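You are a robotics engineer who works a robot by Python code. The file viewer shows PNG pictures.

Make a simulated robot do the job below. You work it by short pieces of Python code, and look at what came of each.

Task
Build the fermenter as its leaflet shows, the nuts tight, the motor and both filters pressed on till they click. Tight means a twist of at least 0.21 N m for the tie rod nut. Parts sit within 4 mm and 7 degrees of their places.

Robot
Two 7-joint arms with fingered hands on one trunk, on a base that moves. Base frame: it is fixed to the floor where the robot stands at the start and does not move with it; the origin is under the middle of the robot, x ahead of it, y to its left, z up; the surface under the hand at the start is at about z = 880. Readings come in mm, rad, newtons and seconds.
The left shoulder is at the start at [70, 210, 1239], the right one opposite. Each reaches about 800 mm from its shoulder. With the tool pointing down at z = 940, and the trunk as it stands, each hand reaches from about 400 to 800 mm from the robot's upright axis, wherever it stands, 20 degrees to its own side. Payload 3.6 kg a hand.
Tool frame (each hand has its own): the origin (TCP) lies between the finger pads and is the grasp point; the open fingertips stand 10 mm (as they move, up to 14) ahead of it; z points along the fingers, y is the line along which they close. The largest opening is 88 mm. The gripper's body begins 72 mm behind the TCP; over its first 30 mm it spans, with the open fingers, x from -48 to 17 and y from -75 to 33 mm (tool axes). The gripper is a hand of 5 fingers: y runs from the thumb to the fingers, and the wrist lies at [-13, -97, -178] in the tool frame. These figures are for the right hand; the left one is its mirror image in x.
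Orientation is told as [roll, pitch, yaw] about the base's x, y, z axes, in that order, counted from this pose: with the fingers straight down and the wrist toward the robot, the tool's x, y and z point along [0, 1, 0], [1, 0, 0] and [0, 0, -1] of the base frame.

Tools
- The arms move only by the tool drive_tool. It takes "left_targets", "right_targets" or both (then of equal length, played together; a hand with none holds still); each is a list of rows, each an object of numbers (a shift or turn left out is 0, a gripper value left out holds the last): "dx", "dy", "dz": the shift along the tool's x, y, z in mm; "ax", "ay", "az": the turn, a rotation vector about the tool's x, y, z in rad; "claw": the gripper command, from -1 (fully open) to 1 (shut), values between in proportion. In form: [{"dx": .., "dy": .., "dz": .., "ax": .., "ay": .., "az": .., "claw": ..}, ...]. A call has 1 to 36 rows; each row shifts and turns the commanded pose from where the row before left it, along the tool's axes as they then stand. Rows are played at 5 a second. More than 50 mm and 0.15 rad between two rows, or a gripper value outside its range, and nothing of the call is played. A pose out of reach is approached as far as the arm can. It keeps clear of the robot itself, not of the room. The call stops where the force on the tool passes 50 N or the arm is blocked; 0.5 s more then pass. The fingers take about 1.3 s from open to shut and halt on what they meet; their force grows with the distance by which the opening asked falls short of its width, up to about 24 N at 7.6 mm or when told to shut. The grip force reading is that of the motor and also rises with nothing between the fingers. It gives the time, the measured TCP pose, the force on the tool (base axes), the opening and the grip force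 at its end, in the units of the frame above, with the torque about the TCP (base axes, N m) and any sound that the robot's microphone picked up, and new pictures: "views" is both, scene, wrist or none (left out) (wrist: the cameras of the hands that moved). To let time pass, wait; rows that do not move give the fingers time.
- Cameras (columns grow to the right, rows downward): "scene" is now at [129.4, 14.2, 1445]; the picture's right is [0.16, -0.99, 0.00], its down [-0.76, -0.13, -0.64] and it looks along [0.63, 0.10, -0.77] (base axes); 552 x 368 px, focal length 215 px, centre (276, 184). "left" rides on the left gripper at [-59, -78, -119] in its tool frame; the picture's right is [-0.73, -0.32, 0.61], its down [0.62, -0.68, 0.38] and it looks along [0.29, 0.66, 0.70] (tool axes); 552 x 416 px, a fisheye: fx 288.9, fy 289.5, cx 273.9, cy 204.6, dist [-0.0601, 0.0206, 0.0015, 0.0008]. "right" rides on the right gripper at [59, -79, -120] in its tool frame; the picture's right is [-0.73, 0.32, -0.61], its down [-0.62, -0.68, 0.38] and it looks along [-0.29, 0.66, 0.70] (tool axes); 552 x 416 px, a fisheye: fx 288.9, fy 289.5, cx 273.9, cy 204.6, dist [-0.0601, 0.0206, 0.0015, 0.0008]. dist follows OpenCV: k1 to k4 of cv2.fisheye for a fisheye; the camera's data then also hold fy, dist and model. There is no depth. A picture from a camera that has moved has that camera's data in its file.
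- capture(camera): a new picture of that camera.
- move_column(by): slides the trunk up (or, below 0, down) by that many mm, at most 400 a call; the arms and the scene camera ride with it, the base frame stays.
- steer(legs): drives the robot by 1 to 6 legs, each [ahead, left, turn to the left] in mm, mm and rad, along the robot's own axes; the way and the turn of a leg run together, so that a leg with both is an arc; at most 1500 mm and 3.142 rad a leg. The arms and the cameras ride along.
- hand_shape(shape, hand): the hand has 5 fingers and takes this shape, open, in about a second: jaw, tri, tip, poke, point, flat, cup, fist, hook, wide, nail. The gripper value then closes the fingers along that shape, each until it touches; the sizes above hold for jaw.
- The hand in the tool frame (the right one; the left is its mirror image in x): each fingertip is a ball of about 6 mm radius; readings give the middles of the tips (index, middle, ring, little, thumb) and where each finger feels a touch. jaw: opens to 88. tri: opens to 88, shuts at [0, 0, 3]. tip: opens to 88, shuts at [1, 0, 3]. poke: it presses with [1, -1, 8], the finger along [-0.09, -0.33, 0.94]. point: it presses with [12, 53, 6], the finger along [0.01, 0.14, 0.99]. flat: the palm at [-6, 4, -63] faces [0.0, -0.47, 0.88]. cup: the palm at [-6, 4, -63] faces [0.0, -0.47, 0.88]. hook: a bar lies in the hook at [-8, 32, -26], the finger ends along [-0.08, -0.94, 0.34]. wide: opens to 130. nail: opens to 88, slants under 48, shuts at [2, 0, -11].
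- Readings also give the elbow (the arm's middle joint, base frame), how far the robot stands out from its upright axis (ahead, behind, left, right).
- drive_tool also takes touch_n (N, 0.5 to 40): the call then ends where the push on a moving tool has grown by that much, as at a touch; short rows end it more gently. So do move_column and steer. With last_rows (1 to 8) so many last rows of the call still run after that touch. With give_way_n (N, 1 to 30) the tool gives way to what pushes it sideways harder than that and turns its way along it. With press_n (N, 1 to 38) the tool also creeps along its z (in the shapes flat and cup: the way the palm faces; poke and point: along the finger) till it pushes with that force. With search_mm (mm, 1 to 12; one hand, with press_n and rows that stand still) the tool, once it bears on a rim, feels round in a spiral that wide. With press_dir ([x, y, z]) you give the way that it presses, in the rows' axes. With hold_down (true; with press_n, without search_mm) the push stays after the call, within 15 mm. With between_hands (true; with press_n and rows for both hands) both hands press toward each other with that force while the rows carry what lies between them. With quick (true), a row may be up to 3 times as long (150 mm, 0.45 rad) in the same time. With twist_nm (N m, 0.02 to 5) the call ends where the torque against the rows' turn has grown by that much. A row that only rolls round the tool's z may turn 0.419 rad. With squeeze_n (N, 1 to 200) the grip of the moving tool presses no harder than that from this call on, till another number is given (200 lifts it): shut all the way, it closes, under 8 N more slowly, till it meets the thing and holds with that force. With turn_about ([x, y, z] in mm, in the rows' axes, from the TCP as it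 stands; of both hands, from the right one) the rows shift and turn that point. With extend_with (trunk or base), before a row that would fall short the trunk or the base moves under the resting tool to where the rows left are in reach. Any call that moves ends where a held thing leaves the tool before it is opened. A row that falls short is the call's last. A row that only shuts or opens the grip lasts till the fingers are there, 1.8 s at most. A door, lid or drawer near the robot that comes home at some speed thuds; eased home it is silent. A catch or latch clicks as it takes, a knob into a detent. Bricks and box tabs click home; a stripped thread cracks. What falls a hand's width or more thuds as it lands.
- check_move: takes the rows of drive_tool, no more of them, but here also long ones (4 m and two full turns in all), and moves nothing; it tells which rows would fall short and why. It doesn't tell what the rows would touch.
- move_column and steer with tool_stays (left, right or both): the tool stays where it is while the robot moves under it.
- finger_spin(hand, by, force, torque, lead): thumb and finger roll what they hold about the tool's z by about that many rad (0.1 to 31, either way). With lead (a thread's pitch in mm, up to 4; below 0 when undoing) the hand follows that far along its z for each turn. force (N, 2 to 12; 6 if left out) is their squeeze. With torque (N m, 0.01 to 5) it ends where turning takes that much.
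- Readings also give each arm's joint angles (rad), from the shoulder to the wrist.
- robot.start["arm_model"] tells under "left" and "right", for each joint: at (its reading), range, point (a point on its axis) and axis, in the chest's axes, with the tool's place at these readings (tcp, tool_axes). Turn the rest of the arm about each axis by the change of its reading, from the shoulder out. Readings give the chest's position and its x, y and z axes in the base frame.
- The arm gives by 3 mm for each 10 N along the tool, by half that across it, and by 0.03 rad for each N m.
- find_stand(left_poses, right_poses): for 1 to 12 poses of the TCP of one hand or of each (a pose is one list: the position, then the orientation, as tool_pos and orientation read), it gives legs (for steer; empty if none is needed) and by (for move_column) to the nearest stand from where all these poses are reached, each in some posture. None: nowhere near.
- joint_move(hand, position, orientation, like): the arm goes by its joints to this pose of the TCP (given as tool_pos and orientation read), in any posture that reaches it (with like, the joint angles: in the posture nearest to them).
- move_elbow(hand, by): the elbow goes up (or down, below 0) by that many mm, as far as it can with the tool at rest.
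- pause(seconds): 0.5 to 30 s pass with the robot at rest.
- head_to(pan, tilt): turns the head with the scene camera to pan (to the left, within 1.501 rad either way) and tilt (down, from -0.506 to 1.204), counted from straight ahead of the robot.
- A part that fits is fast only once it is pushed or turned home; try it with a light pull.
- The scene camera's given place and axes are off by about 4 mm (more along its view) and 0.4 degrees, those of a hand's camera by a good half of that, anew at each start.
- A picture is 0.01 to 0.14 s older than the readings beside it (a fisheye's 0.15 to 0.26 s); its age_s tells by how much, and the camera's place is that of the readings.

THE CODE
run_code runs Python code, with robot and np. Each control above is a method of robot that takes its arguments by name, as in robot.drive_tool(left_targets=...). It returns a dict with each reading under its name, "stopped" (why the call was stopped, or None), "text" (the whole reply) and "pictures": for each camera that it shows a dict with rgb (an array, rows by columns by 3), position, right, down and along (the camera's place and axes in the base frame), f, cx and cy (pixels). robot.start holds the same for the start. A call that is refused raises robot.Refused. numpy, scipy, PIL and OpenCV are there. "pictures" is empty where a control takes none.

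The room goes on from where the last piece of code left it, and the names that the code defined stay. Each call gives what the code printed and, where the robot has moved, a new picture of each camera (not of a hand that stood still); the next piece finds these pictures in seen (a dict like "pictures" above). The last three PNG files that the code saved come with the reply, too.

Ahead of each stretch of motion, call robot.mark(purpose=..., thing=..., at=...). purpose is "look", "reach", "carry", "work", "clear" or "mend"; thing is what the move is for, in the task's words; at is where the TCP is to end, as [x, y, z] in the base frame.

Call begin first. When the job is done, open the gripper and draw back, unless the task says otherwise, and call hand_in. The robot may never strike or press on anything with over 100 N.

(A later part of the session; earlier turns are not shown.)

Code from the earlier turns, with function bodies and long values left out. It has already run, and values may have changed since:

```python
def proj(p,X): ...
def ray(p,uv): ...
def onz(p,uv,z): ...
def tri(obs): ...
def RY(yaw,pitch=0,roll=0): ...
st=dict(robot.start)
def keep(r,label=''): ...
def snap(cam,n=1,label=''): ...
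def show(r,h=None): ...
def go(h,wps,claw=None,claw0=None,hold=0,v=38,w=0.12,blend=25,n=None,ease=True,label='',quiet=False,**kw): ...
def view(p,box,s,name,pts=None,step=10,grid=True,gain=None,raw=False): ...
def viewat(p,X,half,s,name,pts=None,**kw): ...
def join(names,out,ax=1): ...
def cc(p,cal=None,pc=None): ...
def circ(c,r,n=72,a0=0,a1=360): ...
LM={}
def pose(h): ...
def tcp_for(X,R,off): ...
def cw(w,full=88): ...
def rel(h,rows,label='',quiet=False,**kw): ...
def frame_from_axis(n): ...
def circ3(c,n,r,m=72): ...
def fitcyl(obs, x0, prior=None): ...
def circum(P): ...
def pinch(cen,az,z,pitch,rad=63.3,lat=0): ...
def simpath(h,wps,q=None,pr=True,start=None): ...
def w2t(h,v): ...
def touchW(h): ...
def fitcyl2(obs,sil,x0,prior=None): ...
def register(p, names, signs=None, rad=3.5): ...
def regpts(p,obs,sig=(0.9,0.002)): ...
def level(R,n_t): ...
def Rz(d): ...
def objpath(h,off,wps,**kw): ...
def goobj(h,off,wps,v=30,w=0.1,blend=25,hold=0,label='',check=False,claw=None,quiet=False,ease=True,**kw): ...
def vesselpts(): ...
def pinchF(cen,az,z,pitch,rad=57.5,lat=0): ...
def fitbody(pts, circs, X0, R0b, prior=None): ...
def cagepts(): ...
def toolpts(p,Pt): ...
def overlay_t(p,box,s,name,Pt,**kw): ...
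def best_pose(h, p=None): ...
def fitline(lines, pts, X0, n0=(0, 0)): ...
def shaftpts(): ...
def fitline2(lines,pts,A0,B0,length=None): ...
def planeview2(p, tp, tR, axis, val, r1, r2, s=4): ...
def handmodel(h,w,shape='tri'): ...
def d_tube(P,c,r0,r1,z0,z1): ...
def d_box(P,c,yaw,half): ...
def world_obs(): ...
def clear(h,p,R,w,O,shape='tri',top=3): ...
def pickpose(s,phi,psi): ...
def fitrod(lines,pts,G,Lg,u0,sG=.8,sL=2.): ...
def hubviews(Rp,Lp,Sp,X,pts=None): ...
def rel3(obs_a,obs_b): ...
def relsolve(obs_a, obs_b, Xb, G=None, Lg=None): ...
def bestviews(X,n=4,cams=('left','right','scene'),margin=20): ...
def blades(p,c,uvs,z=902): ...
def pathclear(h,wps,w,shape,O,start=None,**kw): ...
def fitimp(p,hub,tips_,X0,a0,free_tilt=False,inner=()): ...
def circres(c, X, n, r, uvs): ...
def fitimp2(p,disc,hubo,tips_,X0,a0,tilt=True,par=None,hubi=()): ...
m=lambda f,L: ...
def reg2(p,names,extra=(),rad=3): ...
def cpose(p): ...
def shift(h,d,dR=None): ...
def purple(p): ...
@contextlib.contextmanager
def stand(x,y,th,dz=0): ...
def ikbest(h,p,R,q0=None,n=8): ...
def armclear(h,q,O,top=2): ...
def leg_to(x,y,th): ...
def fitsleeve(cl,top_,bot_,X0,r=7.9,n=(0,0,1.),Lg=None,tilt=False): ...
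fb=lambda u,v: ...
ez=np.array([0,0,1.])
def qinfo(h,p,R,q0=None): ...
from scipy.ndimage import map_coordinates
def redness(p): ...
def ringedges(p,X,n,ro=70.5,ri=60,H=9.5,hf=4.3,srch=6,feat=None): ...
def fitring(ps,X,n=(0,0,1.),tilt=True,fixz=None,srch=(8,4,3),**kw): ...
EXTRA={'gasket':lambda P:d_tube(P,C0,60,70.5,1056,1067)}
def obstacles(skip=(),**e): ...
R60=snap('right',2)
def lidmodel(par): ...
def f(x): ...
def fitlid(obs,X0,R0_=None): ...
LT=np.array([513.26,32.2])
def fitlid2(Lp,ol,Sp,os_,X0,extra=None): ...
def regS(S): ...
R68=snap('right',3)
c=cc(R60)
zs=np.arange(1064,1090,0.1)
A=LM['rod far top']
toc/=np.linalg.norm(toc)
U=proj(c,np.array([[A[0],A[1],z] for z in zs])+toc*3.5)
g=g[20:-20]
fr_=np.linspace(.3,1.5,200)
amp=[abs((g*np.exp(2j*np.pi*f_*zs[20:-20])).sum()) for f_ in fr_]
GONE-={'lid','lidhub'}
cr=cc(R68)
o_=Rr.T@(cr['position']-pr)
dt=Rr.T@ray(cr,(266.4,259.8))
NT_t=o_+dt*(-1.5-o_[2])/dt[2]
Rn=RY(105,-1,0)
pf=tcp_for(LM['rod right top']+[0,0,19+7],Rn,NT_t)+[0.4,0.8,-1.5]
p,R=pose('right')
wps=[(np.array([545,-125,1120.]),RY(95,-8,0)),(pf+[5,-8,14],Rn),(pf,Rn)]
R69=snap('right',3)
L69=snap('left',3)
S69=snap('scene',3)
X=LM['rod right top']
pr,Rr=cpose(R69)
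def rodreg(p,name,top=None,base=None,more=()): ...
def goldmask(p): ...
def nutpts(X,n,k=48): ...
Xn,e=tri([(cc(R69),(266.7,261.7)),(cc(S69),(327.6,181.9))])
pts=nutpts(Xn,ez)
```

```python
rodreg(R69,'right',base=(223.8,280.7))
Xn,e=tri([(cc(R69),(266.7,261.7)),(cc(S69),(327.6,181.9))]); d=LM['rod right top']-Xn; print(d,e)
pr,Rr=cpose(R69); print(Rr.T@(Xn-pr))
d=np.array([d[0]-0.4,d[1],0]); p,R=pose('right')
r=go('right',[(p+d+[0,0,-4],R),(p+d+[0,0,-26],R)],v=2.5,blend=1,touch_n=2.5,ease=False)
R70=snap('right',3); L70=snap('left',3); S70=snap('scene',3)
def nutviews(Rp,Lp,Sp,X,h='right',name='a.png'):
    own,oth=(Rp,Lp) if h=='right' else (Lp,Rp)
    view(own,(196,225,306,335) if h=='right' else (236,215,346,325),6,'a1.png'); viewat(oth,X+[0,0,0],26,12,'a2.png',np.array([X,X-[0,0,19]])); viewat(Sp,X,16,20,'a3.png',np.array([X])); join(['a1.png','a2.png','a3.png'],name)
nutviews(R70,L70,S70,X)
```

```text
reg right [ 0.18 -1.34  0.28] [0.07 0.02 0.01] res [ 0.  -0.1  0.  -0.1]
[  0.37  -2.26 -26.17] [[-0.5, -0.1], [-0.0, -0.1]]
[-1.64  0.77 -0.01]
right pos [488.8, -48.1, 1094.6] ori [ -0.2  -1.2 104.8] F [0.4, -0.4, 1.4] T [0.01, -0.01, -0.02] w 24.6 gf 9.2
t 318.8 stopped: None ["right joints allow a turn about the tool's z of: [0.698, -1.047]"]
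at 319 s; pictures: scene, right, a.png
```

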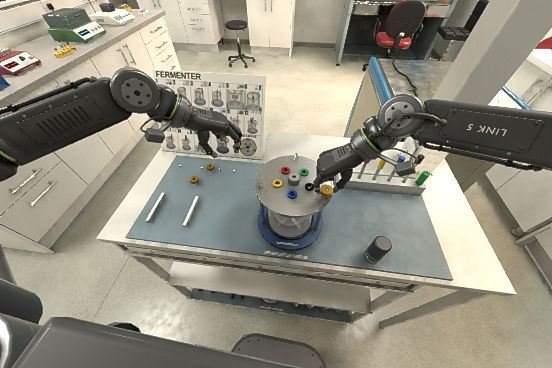

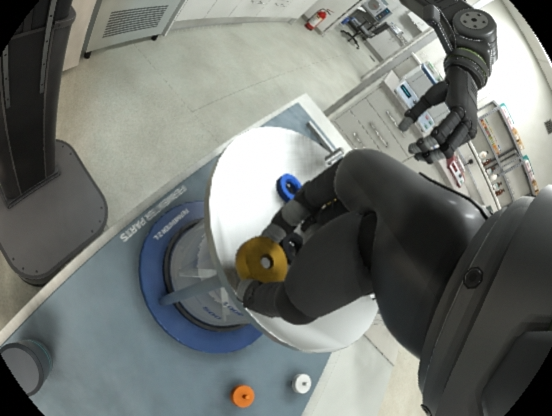

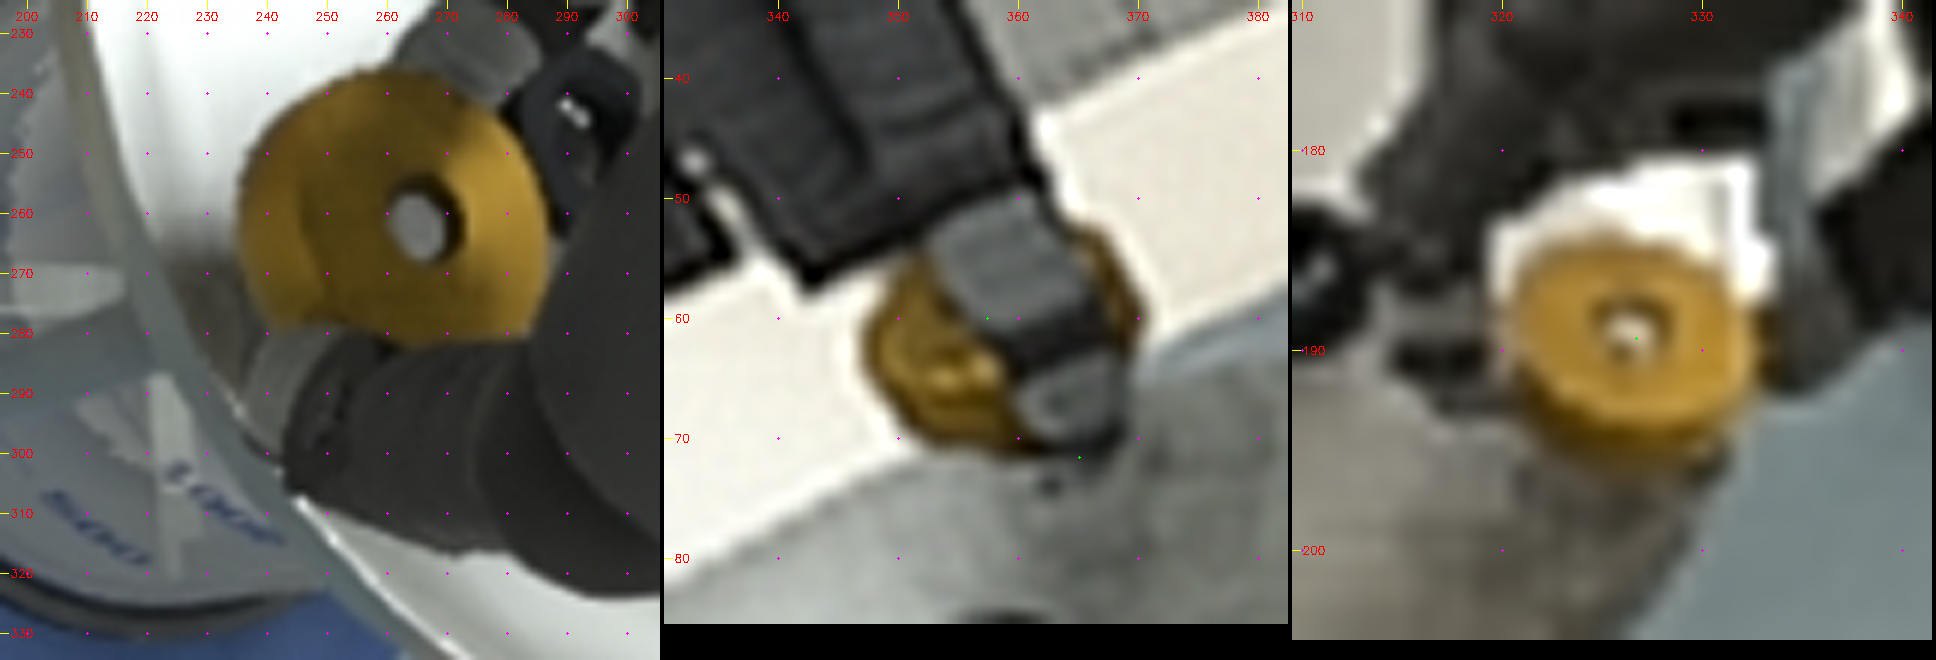

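```python
robot.mark(purpose='work',thing='first tie rod nut',at=[489,-48,1089])
r=keep(robot.finger_spin(hand='right',by=12.6,force=6,torque=0.3,lead=1.25)); show(r,'right'); print(r['text'][:600])
R71=snap('right',3); L71=snap('left',3); S71=snap('scene',3); nutviews(R71,L71,S71,X)
```

```text
right pos [489.1, -49.3, 1089.1] ori [ -0.2  -1.2 104.8] F [-0.6, -0.1, -0.2] T [-0.02, 0.03, -0.01] w 29.5 gf 0.0
t 356.8 stopped: None ['fingers rolled: 12.619', 'strokes: 19']
time: 356.8
left_tool_pos: [524.2, 201.0, 1137.6]
left_orientation: [-0.006, -0.144, -1.045]
left_force: [0.4, -0.5, -0.4]
left_wrist_torque: [0.03, -0.03, -0.03]
left_grip_width: 38.6
left_gripper_force: 0.1
left_shape: tri
left_fingertips: [[-7.6, 25.5, 3.3], [6.8, 24.6, 2.8], [20.6, -7.1, -45.9], [29.6, -6.7, -52.0], [-0.4, -25.9, 1.7]]
left_joint angles: [1.491, 1.189, -1.379, 1.958, 1.852, -0.939, -0.372]
left_elbow: [237.8, 486.5, 1265.8]
right_tool_pos: [489.1, -49.3, 1089.1]
right_orientation: [-0.003, -0.021, 1.829]
right_force: [-0.6, -0.1, -0.2]
right_wrist_torque: [-0.02, 0.03, -0.
at 357 s; pictures: scene, right, a.png
```

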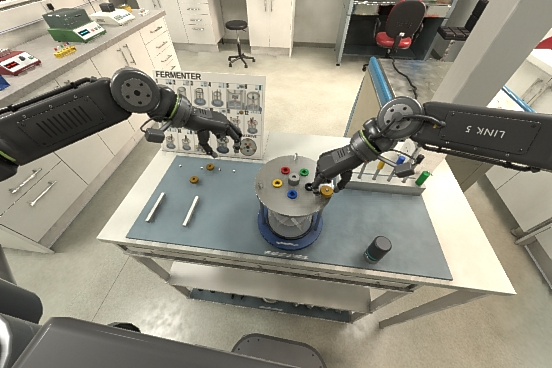

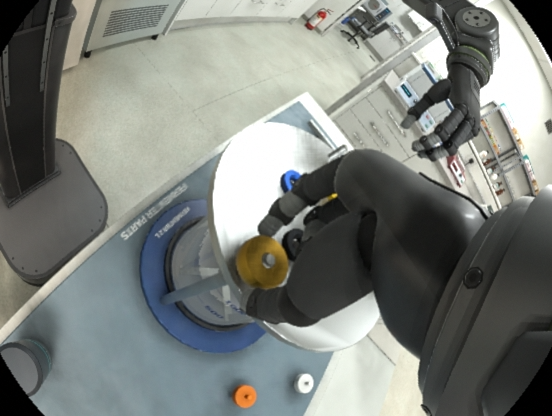

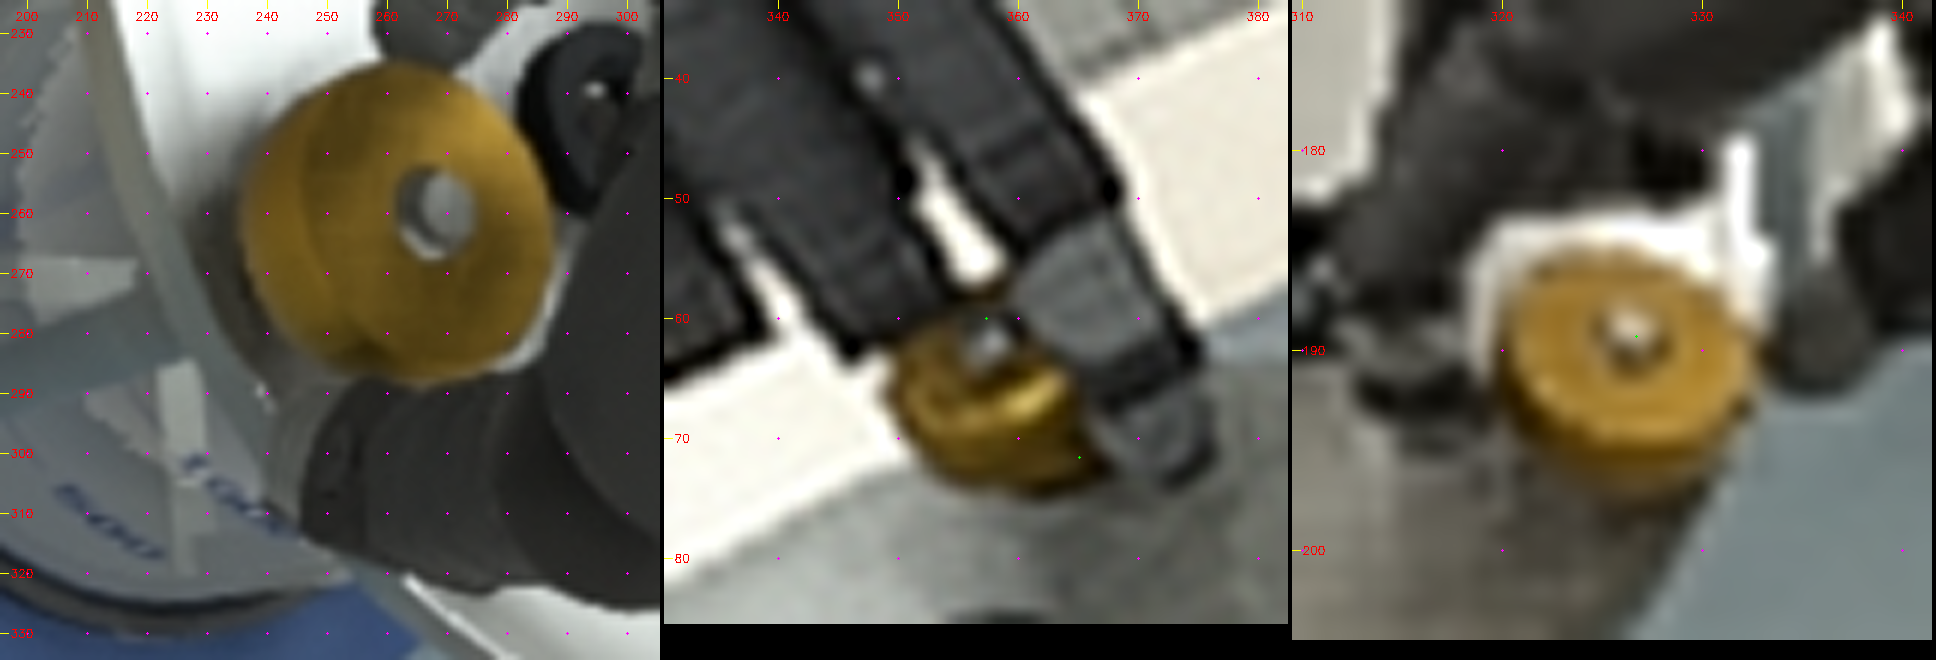

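```python
r=keep(robot.finger_spin(hand='right',by=19,force=6,torque=0.3,lead=1.25)); show(r,'right')
R72=snap('right',3); L72=snap('left',3); S72=snap('scene',3); nutviews(R72,L72,S72,X)
```

```text
right pos [484.0, -35.8, 1083.1] ori [-0.1 -1.5 85. ] F [-0.6, -0.4, 2.4] T [0.08, 0.02, 0.02] w 56.3 gf 0.1
t 426.6 stopped: None ['fingers rolled: 13.893', 'strokes: 19']
at 427 s; pictures: scene, right, a.png
```

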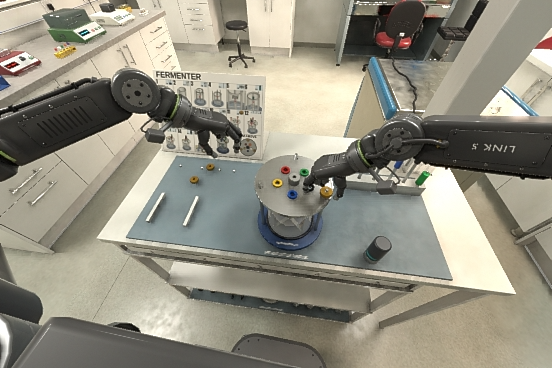

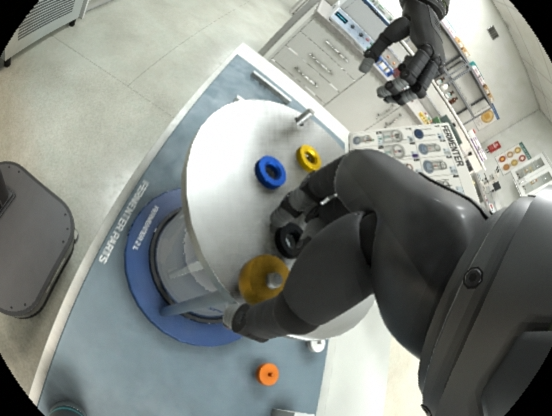

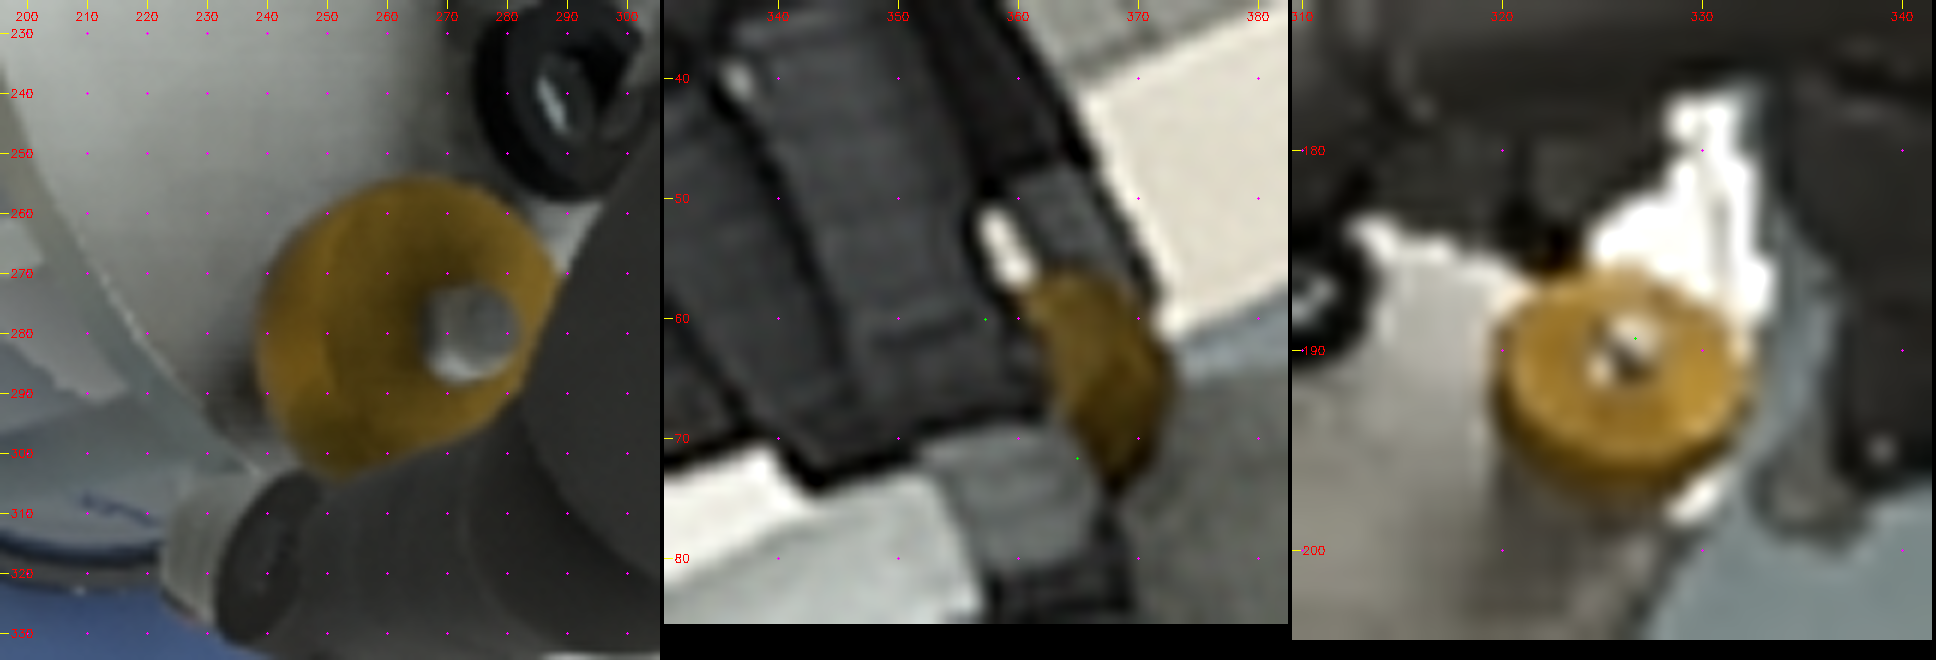

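```python
print(r['text']); print({k:v for k,v in r.items() if k not in('text','pictures') and not k.startswith(('left','right'))})
view(R72,(160,150,360,350),5,'a.png')
```

```text
time: 426.6
left_tool_pos: [524.0, 201.1, 1137.7]
left_orientation: [-0.006, -0.144, -1.045]
left_force: [-0.2, -0.5, 0.0]
left_mean force: [0.04, -0.07, -0.06]
left_wrist_torque: [-0.01, -0.02, -0.03]
left_grip_width: 38.6
left_gripper_force: 0.2
left_shape: tri
left_fingertips: [[-7.6, 25.5, 3.3], [6.8, 24.6, 2.8], [20.6, -7.1, -45.9], [29.6, -6.7, -52.0], [-0.4, -25.9, 1.7]]
left_joint angles: [1.489, 1.189, -1.381, 1.957, 1.852, -0.939, -0.372]
left_elbow: [237.8, 486.5, 1265.8]
right_tool_pos: [484.0, -35.8, 1083.1]
right_orientation: [-0.002, -0.027, 1.483]
right_force: [-0.6, -0.4, 2.4]
right_mean force: [-2.25, 0.63, 1.59]
right_wrist_torque: [0.08, 0.02, 0.02]
right_grip_width: 56.3
right_gripper_force: 0.1
right_shape: tip
right_fingertips: [[-0.2, 33.8, 3.5], [-7.6, -2.9, -40.2], [-21.1, -5.6, -46.4], [-30.5, -7.1, -52.1], [-0.6, -33.6, 1.9]]
right_touch: [[3.1, 38.3, 9.7], -, -, -, -]
right_joint angles: [1.915, 0.714, -2.035, 1.969, -1.11, 0.628, 2.662]
right_elbow: [353.4, -390.1, 1339.7]
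trunk travel left (down, up): [-808.0, 132.0]
robot x, y, heading: [38.5, -1.1, 0.02]
stands out: [540.0, 267.0, 554.0, 463.0]
chest position: [41.2, -1.5, 1272.4]
chest axes: [[0.9998, 0.0209, -0.0025], [-0.0209, 0.9998, -0.0006], [0.0025, 0.0007, 1.0]]
head pan, tilt: [0.164, 0.871]
fingers rolled: 13.893
strokes: 19
{'stopped': None, 'time': 426.6, 'trunk travel left (down, up)': [-808.0, 132.0], 'robot x, y, heading': [38.5, -1.1, 0.02], 'stands out': [540.0, 267.0, 554.0, 463.0], 'chest position': [41.2, -1.5, 1272.4], 'chest axes': [[0.9998, 0.0209, -0.0025], [-0.0209, 0.9998, -0.0006], [0.0025, 0.0007, 1.0]], 'head pan, tilt': [0.164, 0.871], 'fingers rolled': 13.893, 'strokes': 19}
at 427 s; pictures: a.png
```

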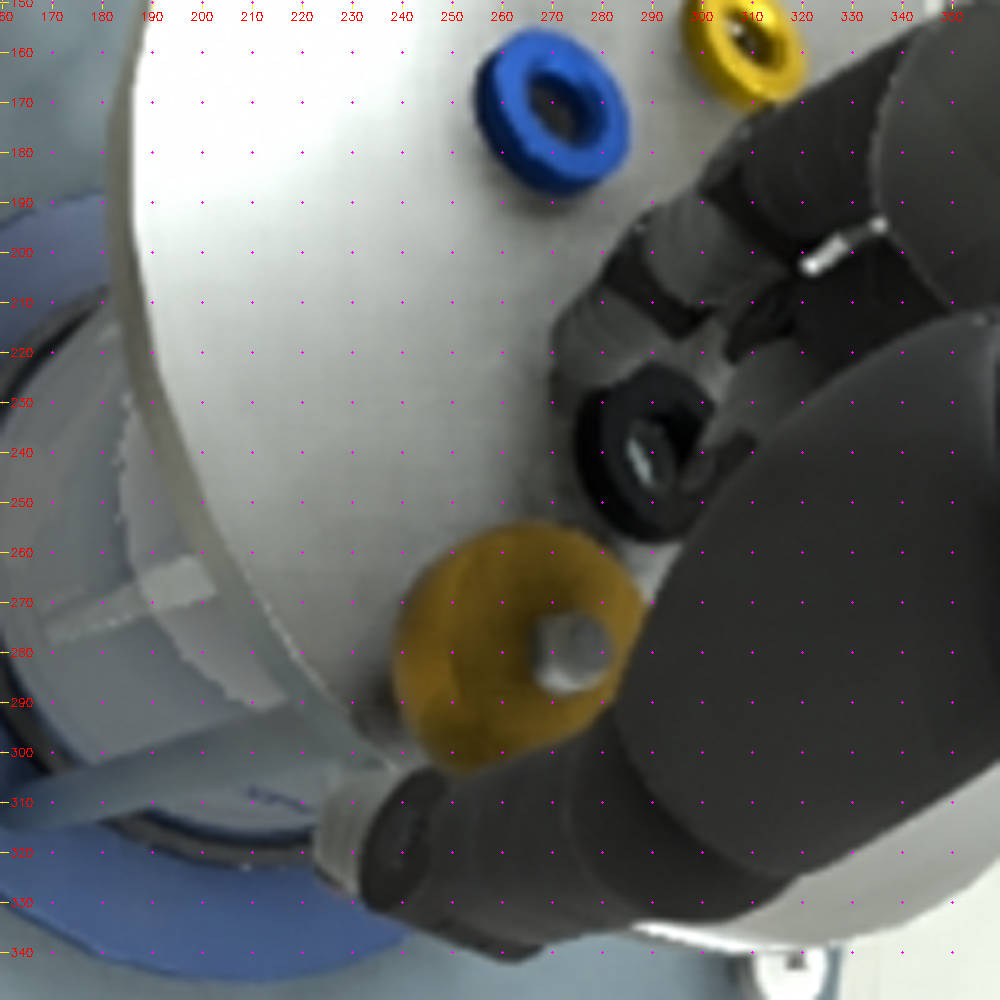

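```python
pr,Rr=cpose(R72); Xr=onz(cc(R72),(274.6,279.5),1093.6+(pr[2]-pose('right')[0][2]-1.2)); print(pr,Xr)
p,R=pose('right'); Rs=RY(120,0,0); tip=pr+Rr@np.array([0.,0.5,4])
dxy=Xr-tip; dxy[2]=0
# turn about the pinch's middle
pg=p+dxy+Rr@np.array([0,-1,0])*0+[0,0,4.6]
robot.mark(purpose='mend',thing='first tie rod nut',at=pg.tolist())
r=go('right',[(p+[0,0,9],R)],v=8,ease=False,quiet=True)
r=go('right',[(pg+[0,0,4],Rs),(pg,Rs)],claw=cw(37),v=8,w=.14,blend=2,hold=1)
R73=snap('right',2); view(R73,(206,205,316,315),8,'a.png'); print(r.get('right_touch'))
```

```text
[ 484.22  -38.24 1084.98] [ 488.22  -49.97 1094.28]
right pos [488.5, -47.3, 1090.3] ori [ -0.1  -0.3 120. ] F [-0.4, 0.3, -0.2] T [-0.03, -0.02, 0.01] w 36.7 gf 0.0
t 429.1 stopped: None ["right joints allow a turn about the tool's z of: [0.873, -0.698]"]
None
at 429 s; pictures: scene, right, a.png
```

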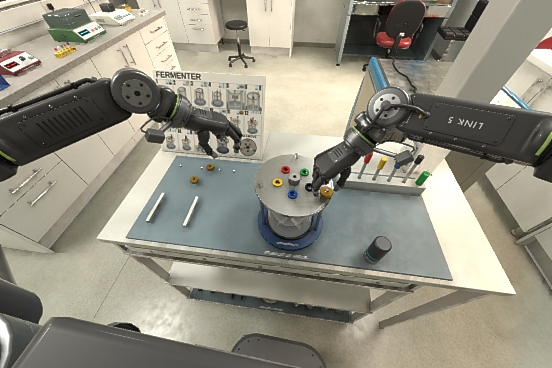

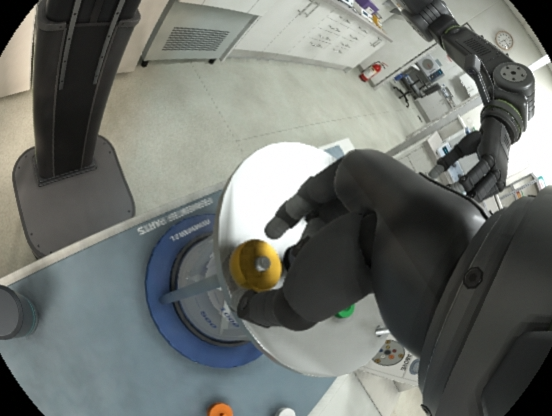

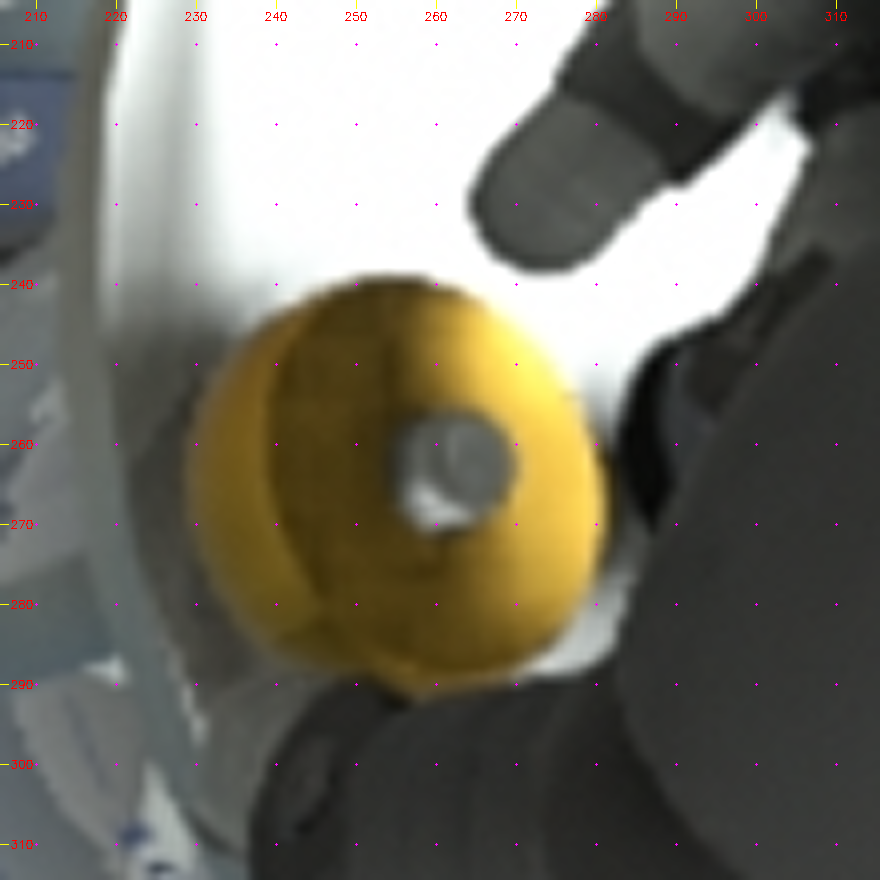

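```python
def intool(p,uv,zt):
    pr,Rr=cpose(p); c=cc(p); o_=Rr.T@(c['position']-pr); dt=Rr.T@ray(c,uv); return o_+dt*(zt-o_[2])/dt[2]
for zt in (-0.5,1,2.5): print(intool(R73,(260.3,264),zt).round(1))
v_=intool(R73,(260.3,264),1.0)
robot.mark(purpose='work',thing='first tie rod nut',at=[489,-48,1088])
r=rel('right',[dict(dx=float(v_[0]+0.5),dy=float(v_[1]-0.5),dz=2.2),dict(claw=1)],squeeze_n=200); print(r['right_fingertips'],r.get('right_touch'))
r=rel('right',[dict(az=0.04)]*14,twist_nm=0.32); print(r['right_fingertips'],r.get('right_touch'))
r=keep(robot.pause(seconds=0.5)); show(r,'right')
R74=snap('right',2); view(R74,(206,205,316,315),8,'a.png')
```

```text
[ 1.3 -3.  -0.5]
[ 0.6 -2.1  1. ]
[-0.1 -1.2  2.5]
right pos [488.5, -48.9, 1087.8] ori [  0.   -0.3 120. ] F [-0.7, 0.9, -0.6] T [0.01, 0.04, 0.05] w 25.3 gf 23.8
t 430.5 stopped: None ["right joints allow a turn about the tool's z of: [0.873, -0.873]"]
[[-0.1, 17.5, 2.0], [-7.1, -3.9, -42.7], [-21.1, -6.3, -48.9], [-30.4, -7.3, -53.0], [0.1, -17.2, 2.7]] [[1.0, 14.9, 2.9], None, None, None, [0.0, -13.6, 1.8]]
right pos [484.7, -43.2, 1088.6] ori [ 0.2 -0.3 92.3] F [-5.7, 8.4, 0.0] T [0.02, -0.01, 0.0] w 15.0 gf 24.1
t 434.3 stopped: stopped in row 13 (right hand): the held thing left the tool; the commanded pose is now the measured one ["right joints allow a turn about the tool's z of: [0.349, -1.222]", 'stopped in row 13 (right hand): the held thing left the tool; the commanded pose is now the measured one']
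[[1.8, 5.6, 0.6], [-7.7, -1.8, -49.0], [-21.7, -2.8, -54.4], [-31.6, -5.1, -58.7], [8.0, 8.6, -5.6]] [[1.3, 7.2, 1.4], None, None, None, None]
right pos [482.5, -46.1, 1090.2] ori [ 0.2 -0.5 92.1] F [-5.8, 5.7, 4.7] T [0.0, 0.04, 0.01] w 9.7 gf 0.1
t 435.1 stopped: None []
at 436 s; pictures: scene, right, a.png
```

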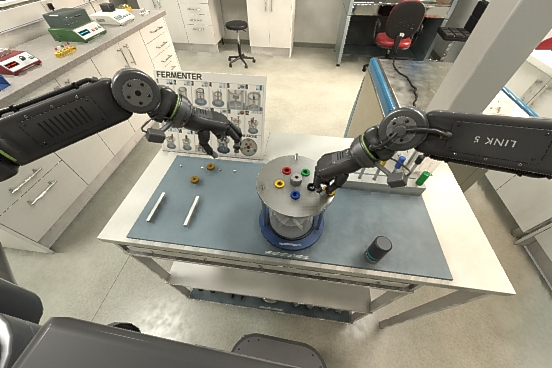

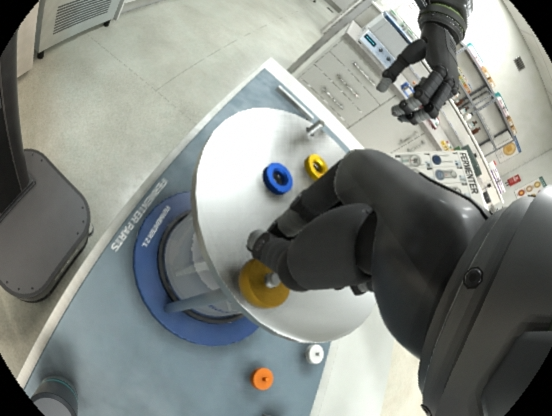

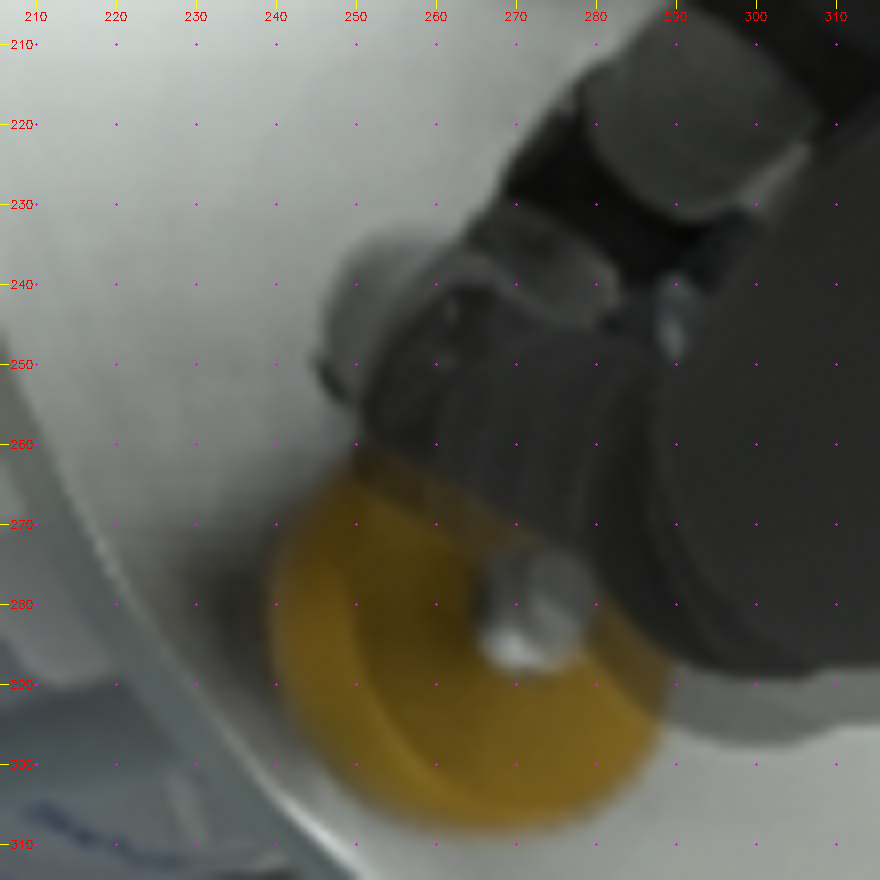

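```python
R75=snap('right',1); S75=snap('scene',2); L75=snap('left',2); print(st['right_force'],st['right_fingertips'],st.get('right_touch'),st['right_tool_pos'],st['time'])
view(S71,(240,140,350,260),8,'a1.png'); view(S75,(240,140,350,260),8,'a2.png'); join(['a1.png','a2.png'],'a.png')
view(L71,(265,20,485,280),4,'a1.png'); view(L75,(265,20,485,280),4,'a2.png'); join(['a1.png','a2.png'],'b.png')
```

```text
[-5.8, 5.7, 4.7] [[1.0, 12.9, 3.7], [-6.4, -3.3, -39.0], [-20.5, -6.0, -46.7], [-30.9, -7.4, -51.6], [7.2, 3.9, -2.4]] [None, None, None, None, [1.6, 1.7, 2.1]] [482.5, -46.1, 1090.2] 435.1
at 441 s; pictures: a.png, b.png
```

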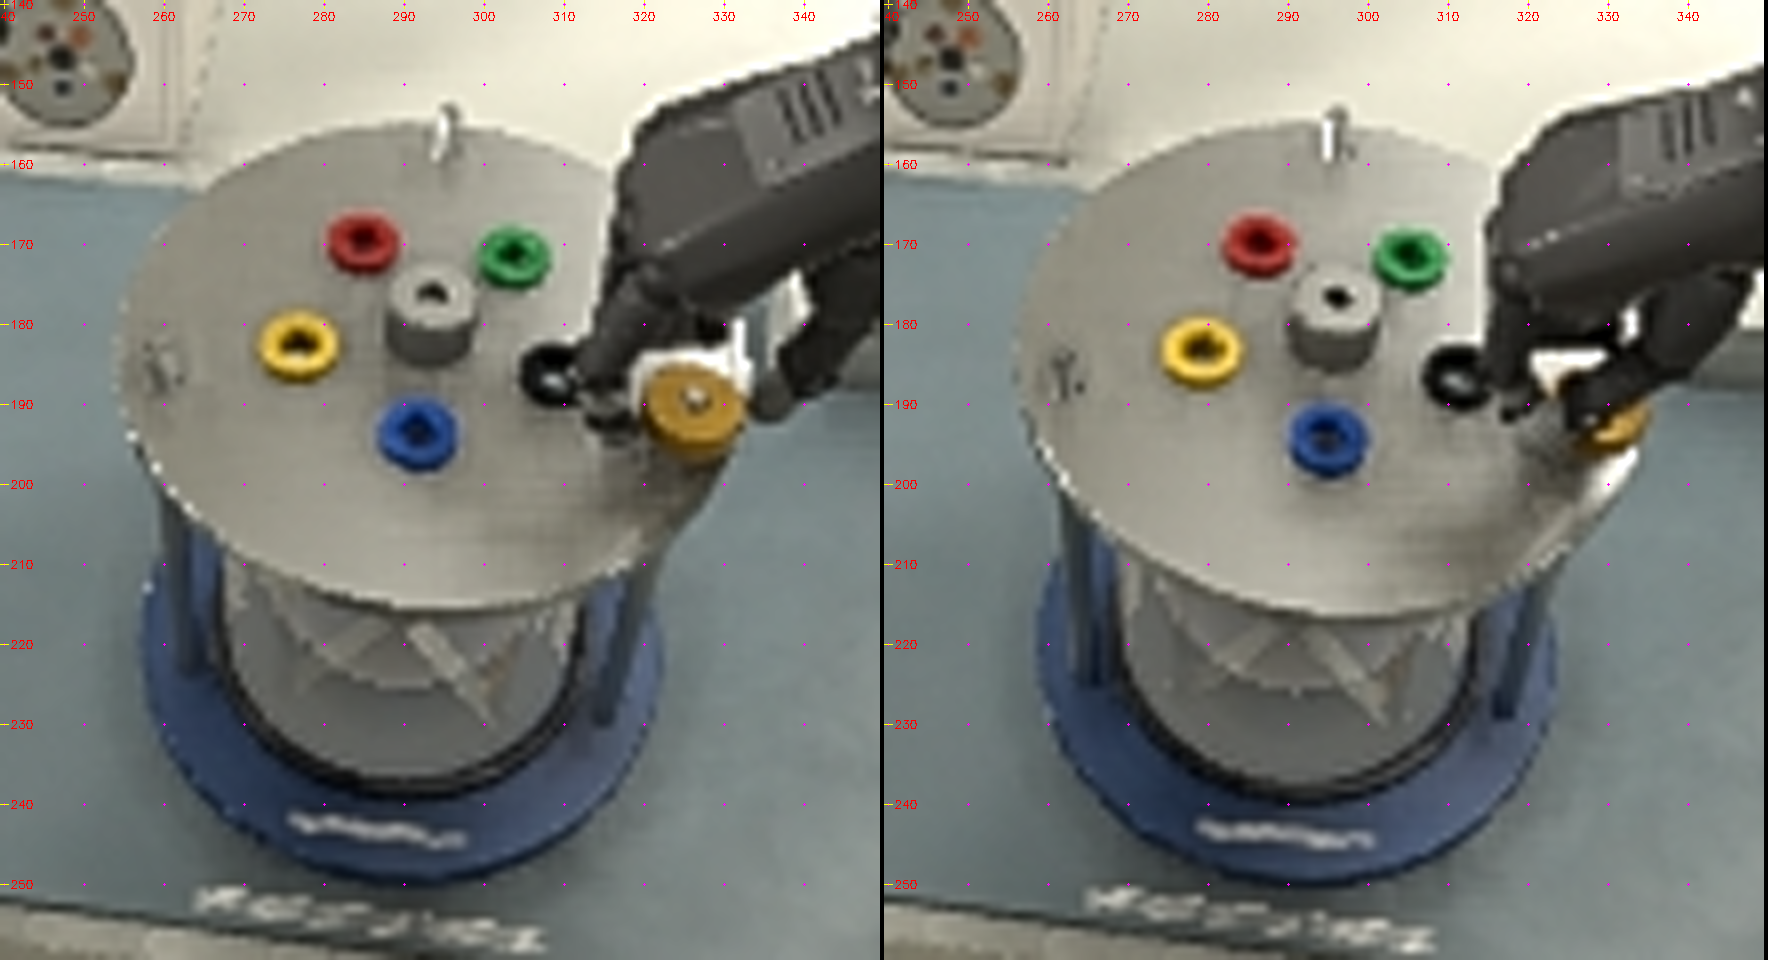

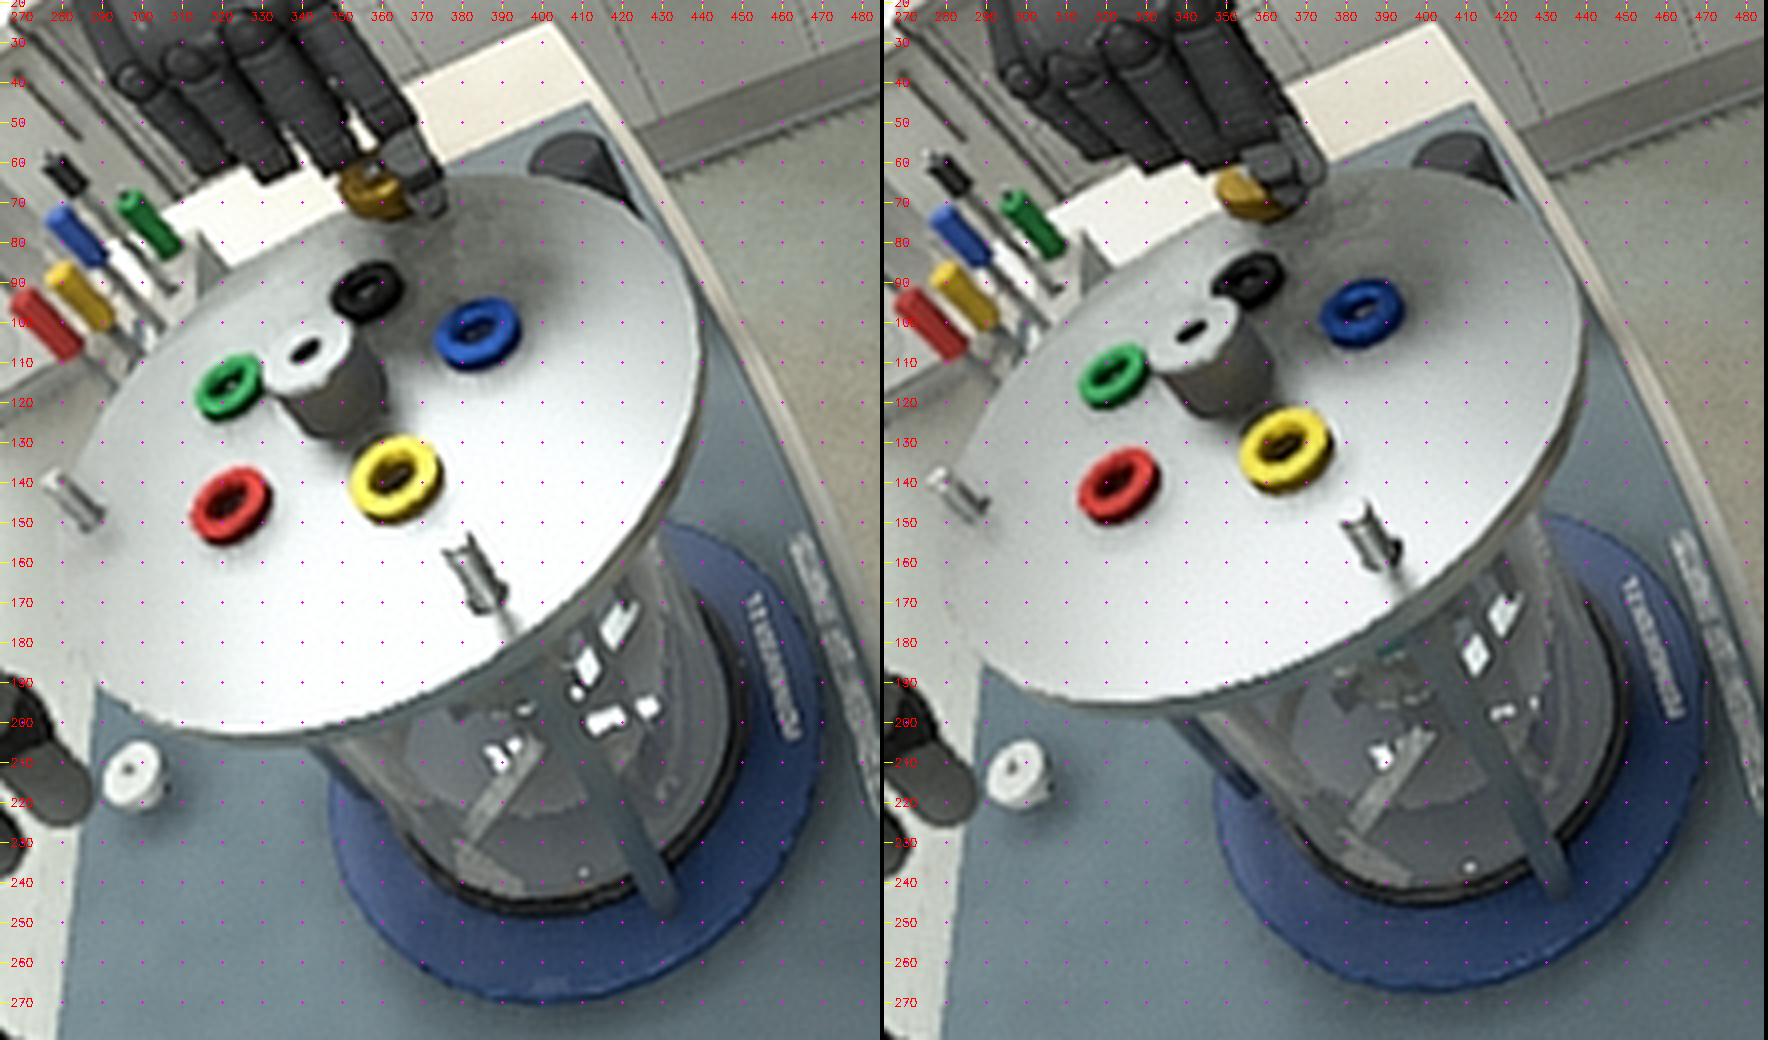

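```python
robot.mark(purpose='mend',thing='first tie rod nut',at=[488,-52,1115])
p,R=pose('right')
r=go('right',[(p+[-1.5,1.5,6],R),(np.array([487,-51,1118.]),RY(115))],v=10,blend=2)
r=keep(robot.hand_shape(shape='tri',hand='right')); show(r,'right')
R76=snap('right',3); S76=snap('scene',3); L76=snap('left',3)
view(R76,(196,150,396,350),5,'a1.png'); view(L76,(265,40,435,190),6,'a2.png'); join(['a1.png','a2.png'],'a.png'); view(S76,(245,145,345,210),16,'b.png')
```

```text
right pos [491.1, -52.2, 1115.7] ori [  0.3  -0.1 114.8] F [0.3, -0.4, -0.1] T [-0.02, 0.02, 0.0] w 0.0 gf 23.9
t 443.2 stopped: None ["right joints allow a turn about the tool's z of: [0.698, -0.698]"]
right pos [489.7, -51.5, 1116.5] ori [  0.3  -0.1 114.8] F [1.1, -0.5, 0.2] T [0.01, -0.02, -0.04] w 79.7 gf 0.1
t 444.1 stopped: None []
at 444 s; pictures: scene, right, b.png
```

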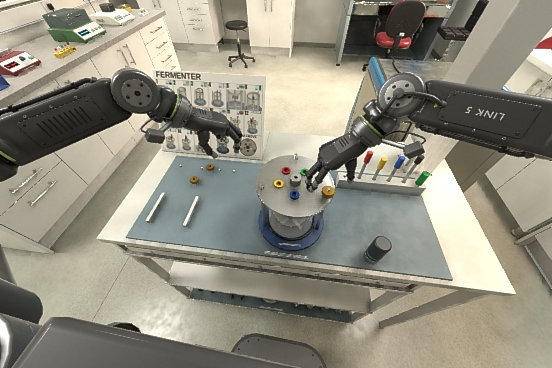

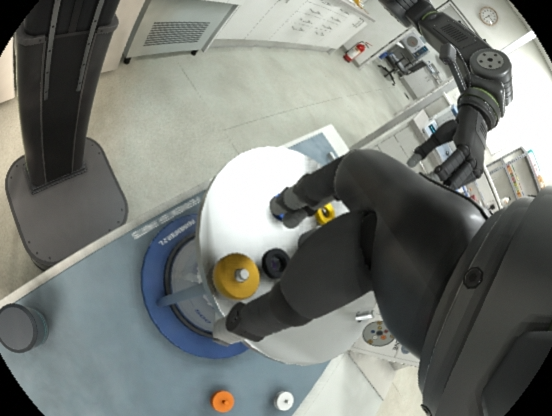

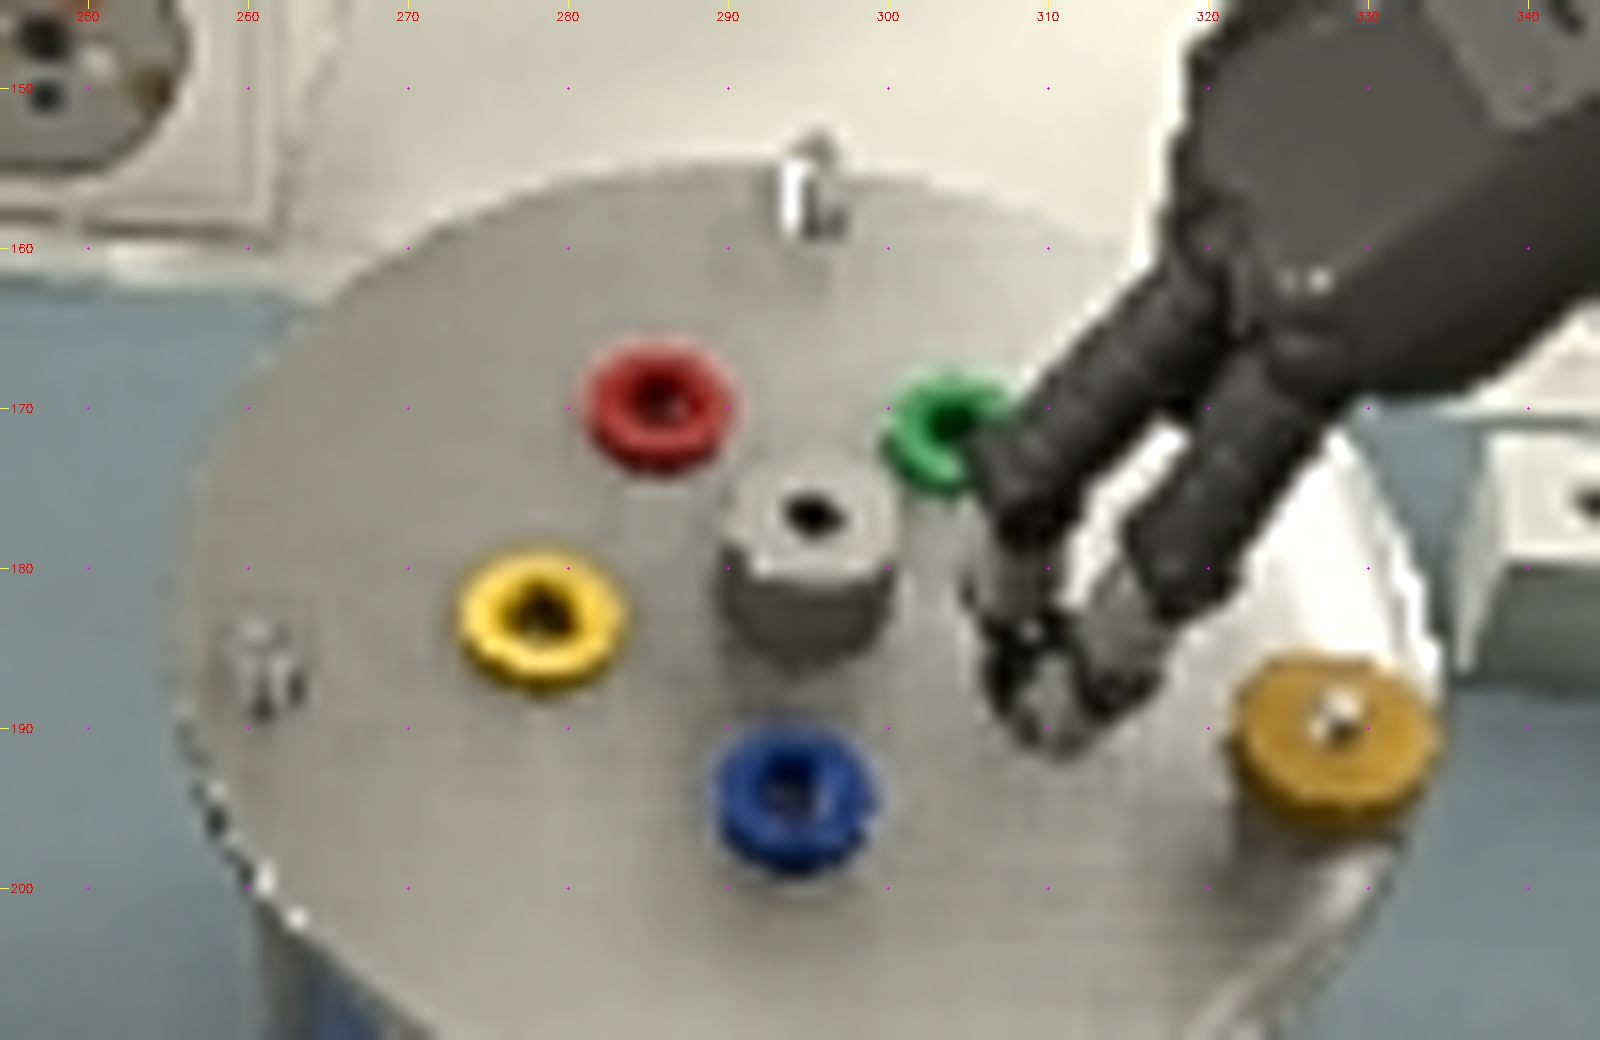

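```python
view(R76,(206,190,386,330),5,'a1.png'); view(L76,(265,50,405,180),6,'a2.png'); join(['a1.png','a2.png'],'a.png')
```

```text
at 444 s; pictures: a.png
```

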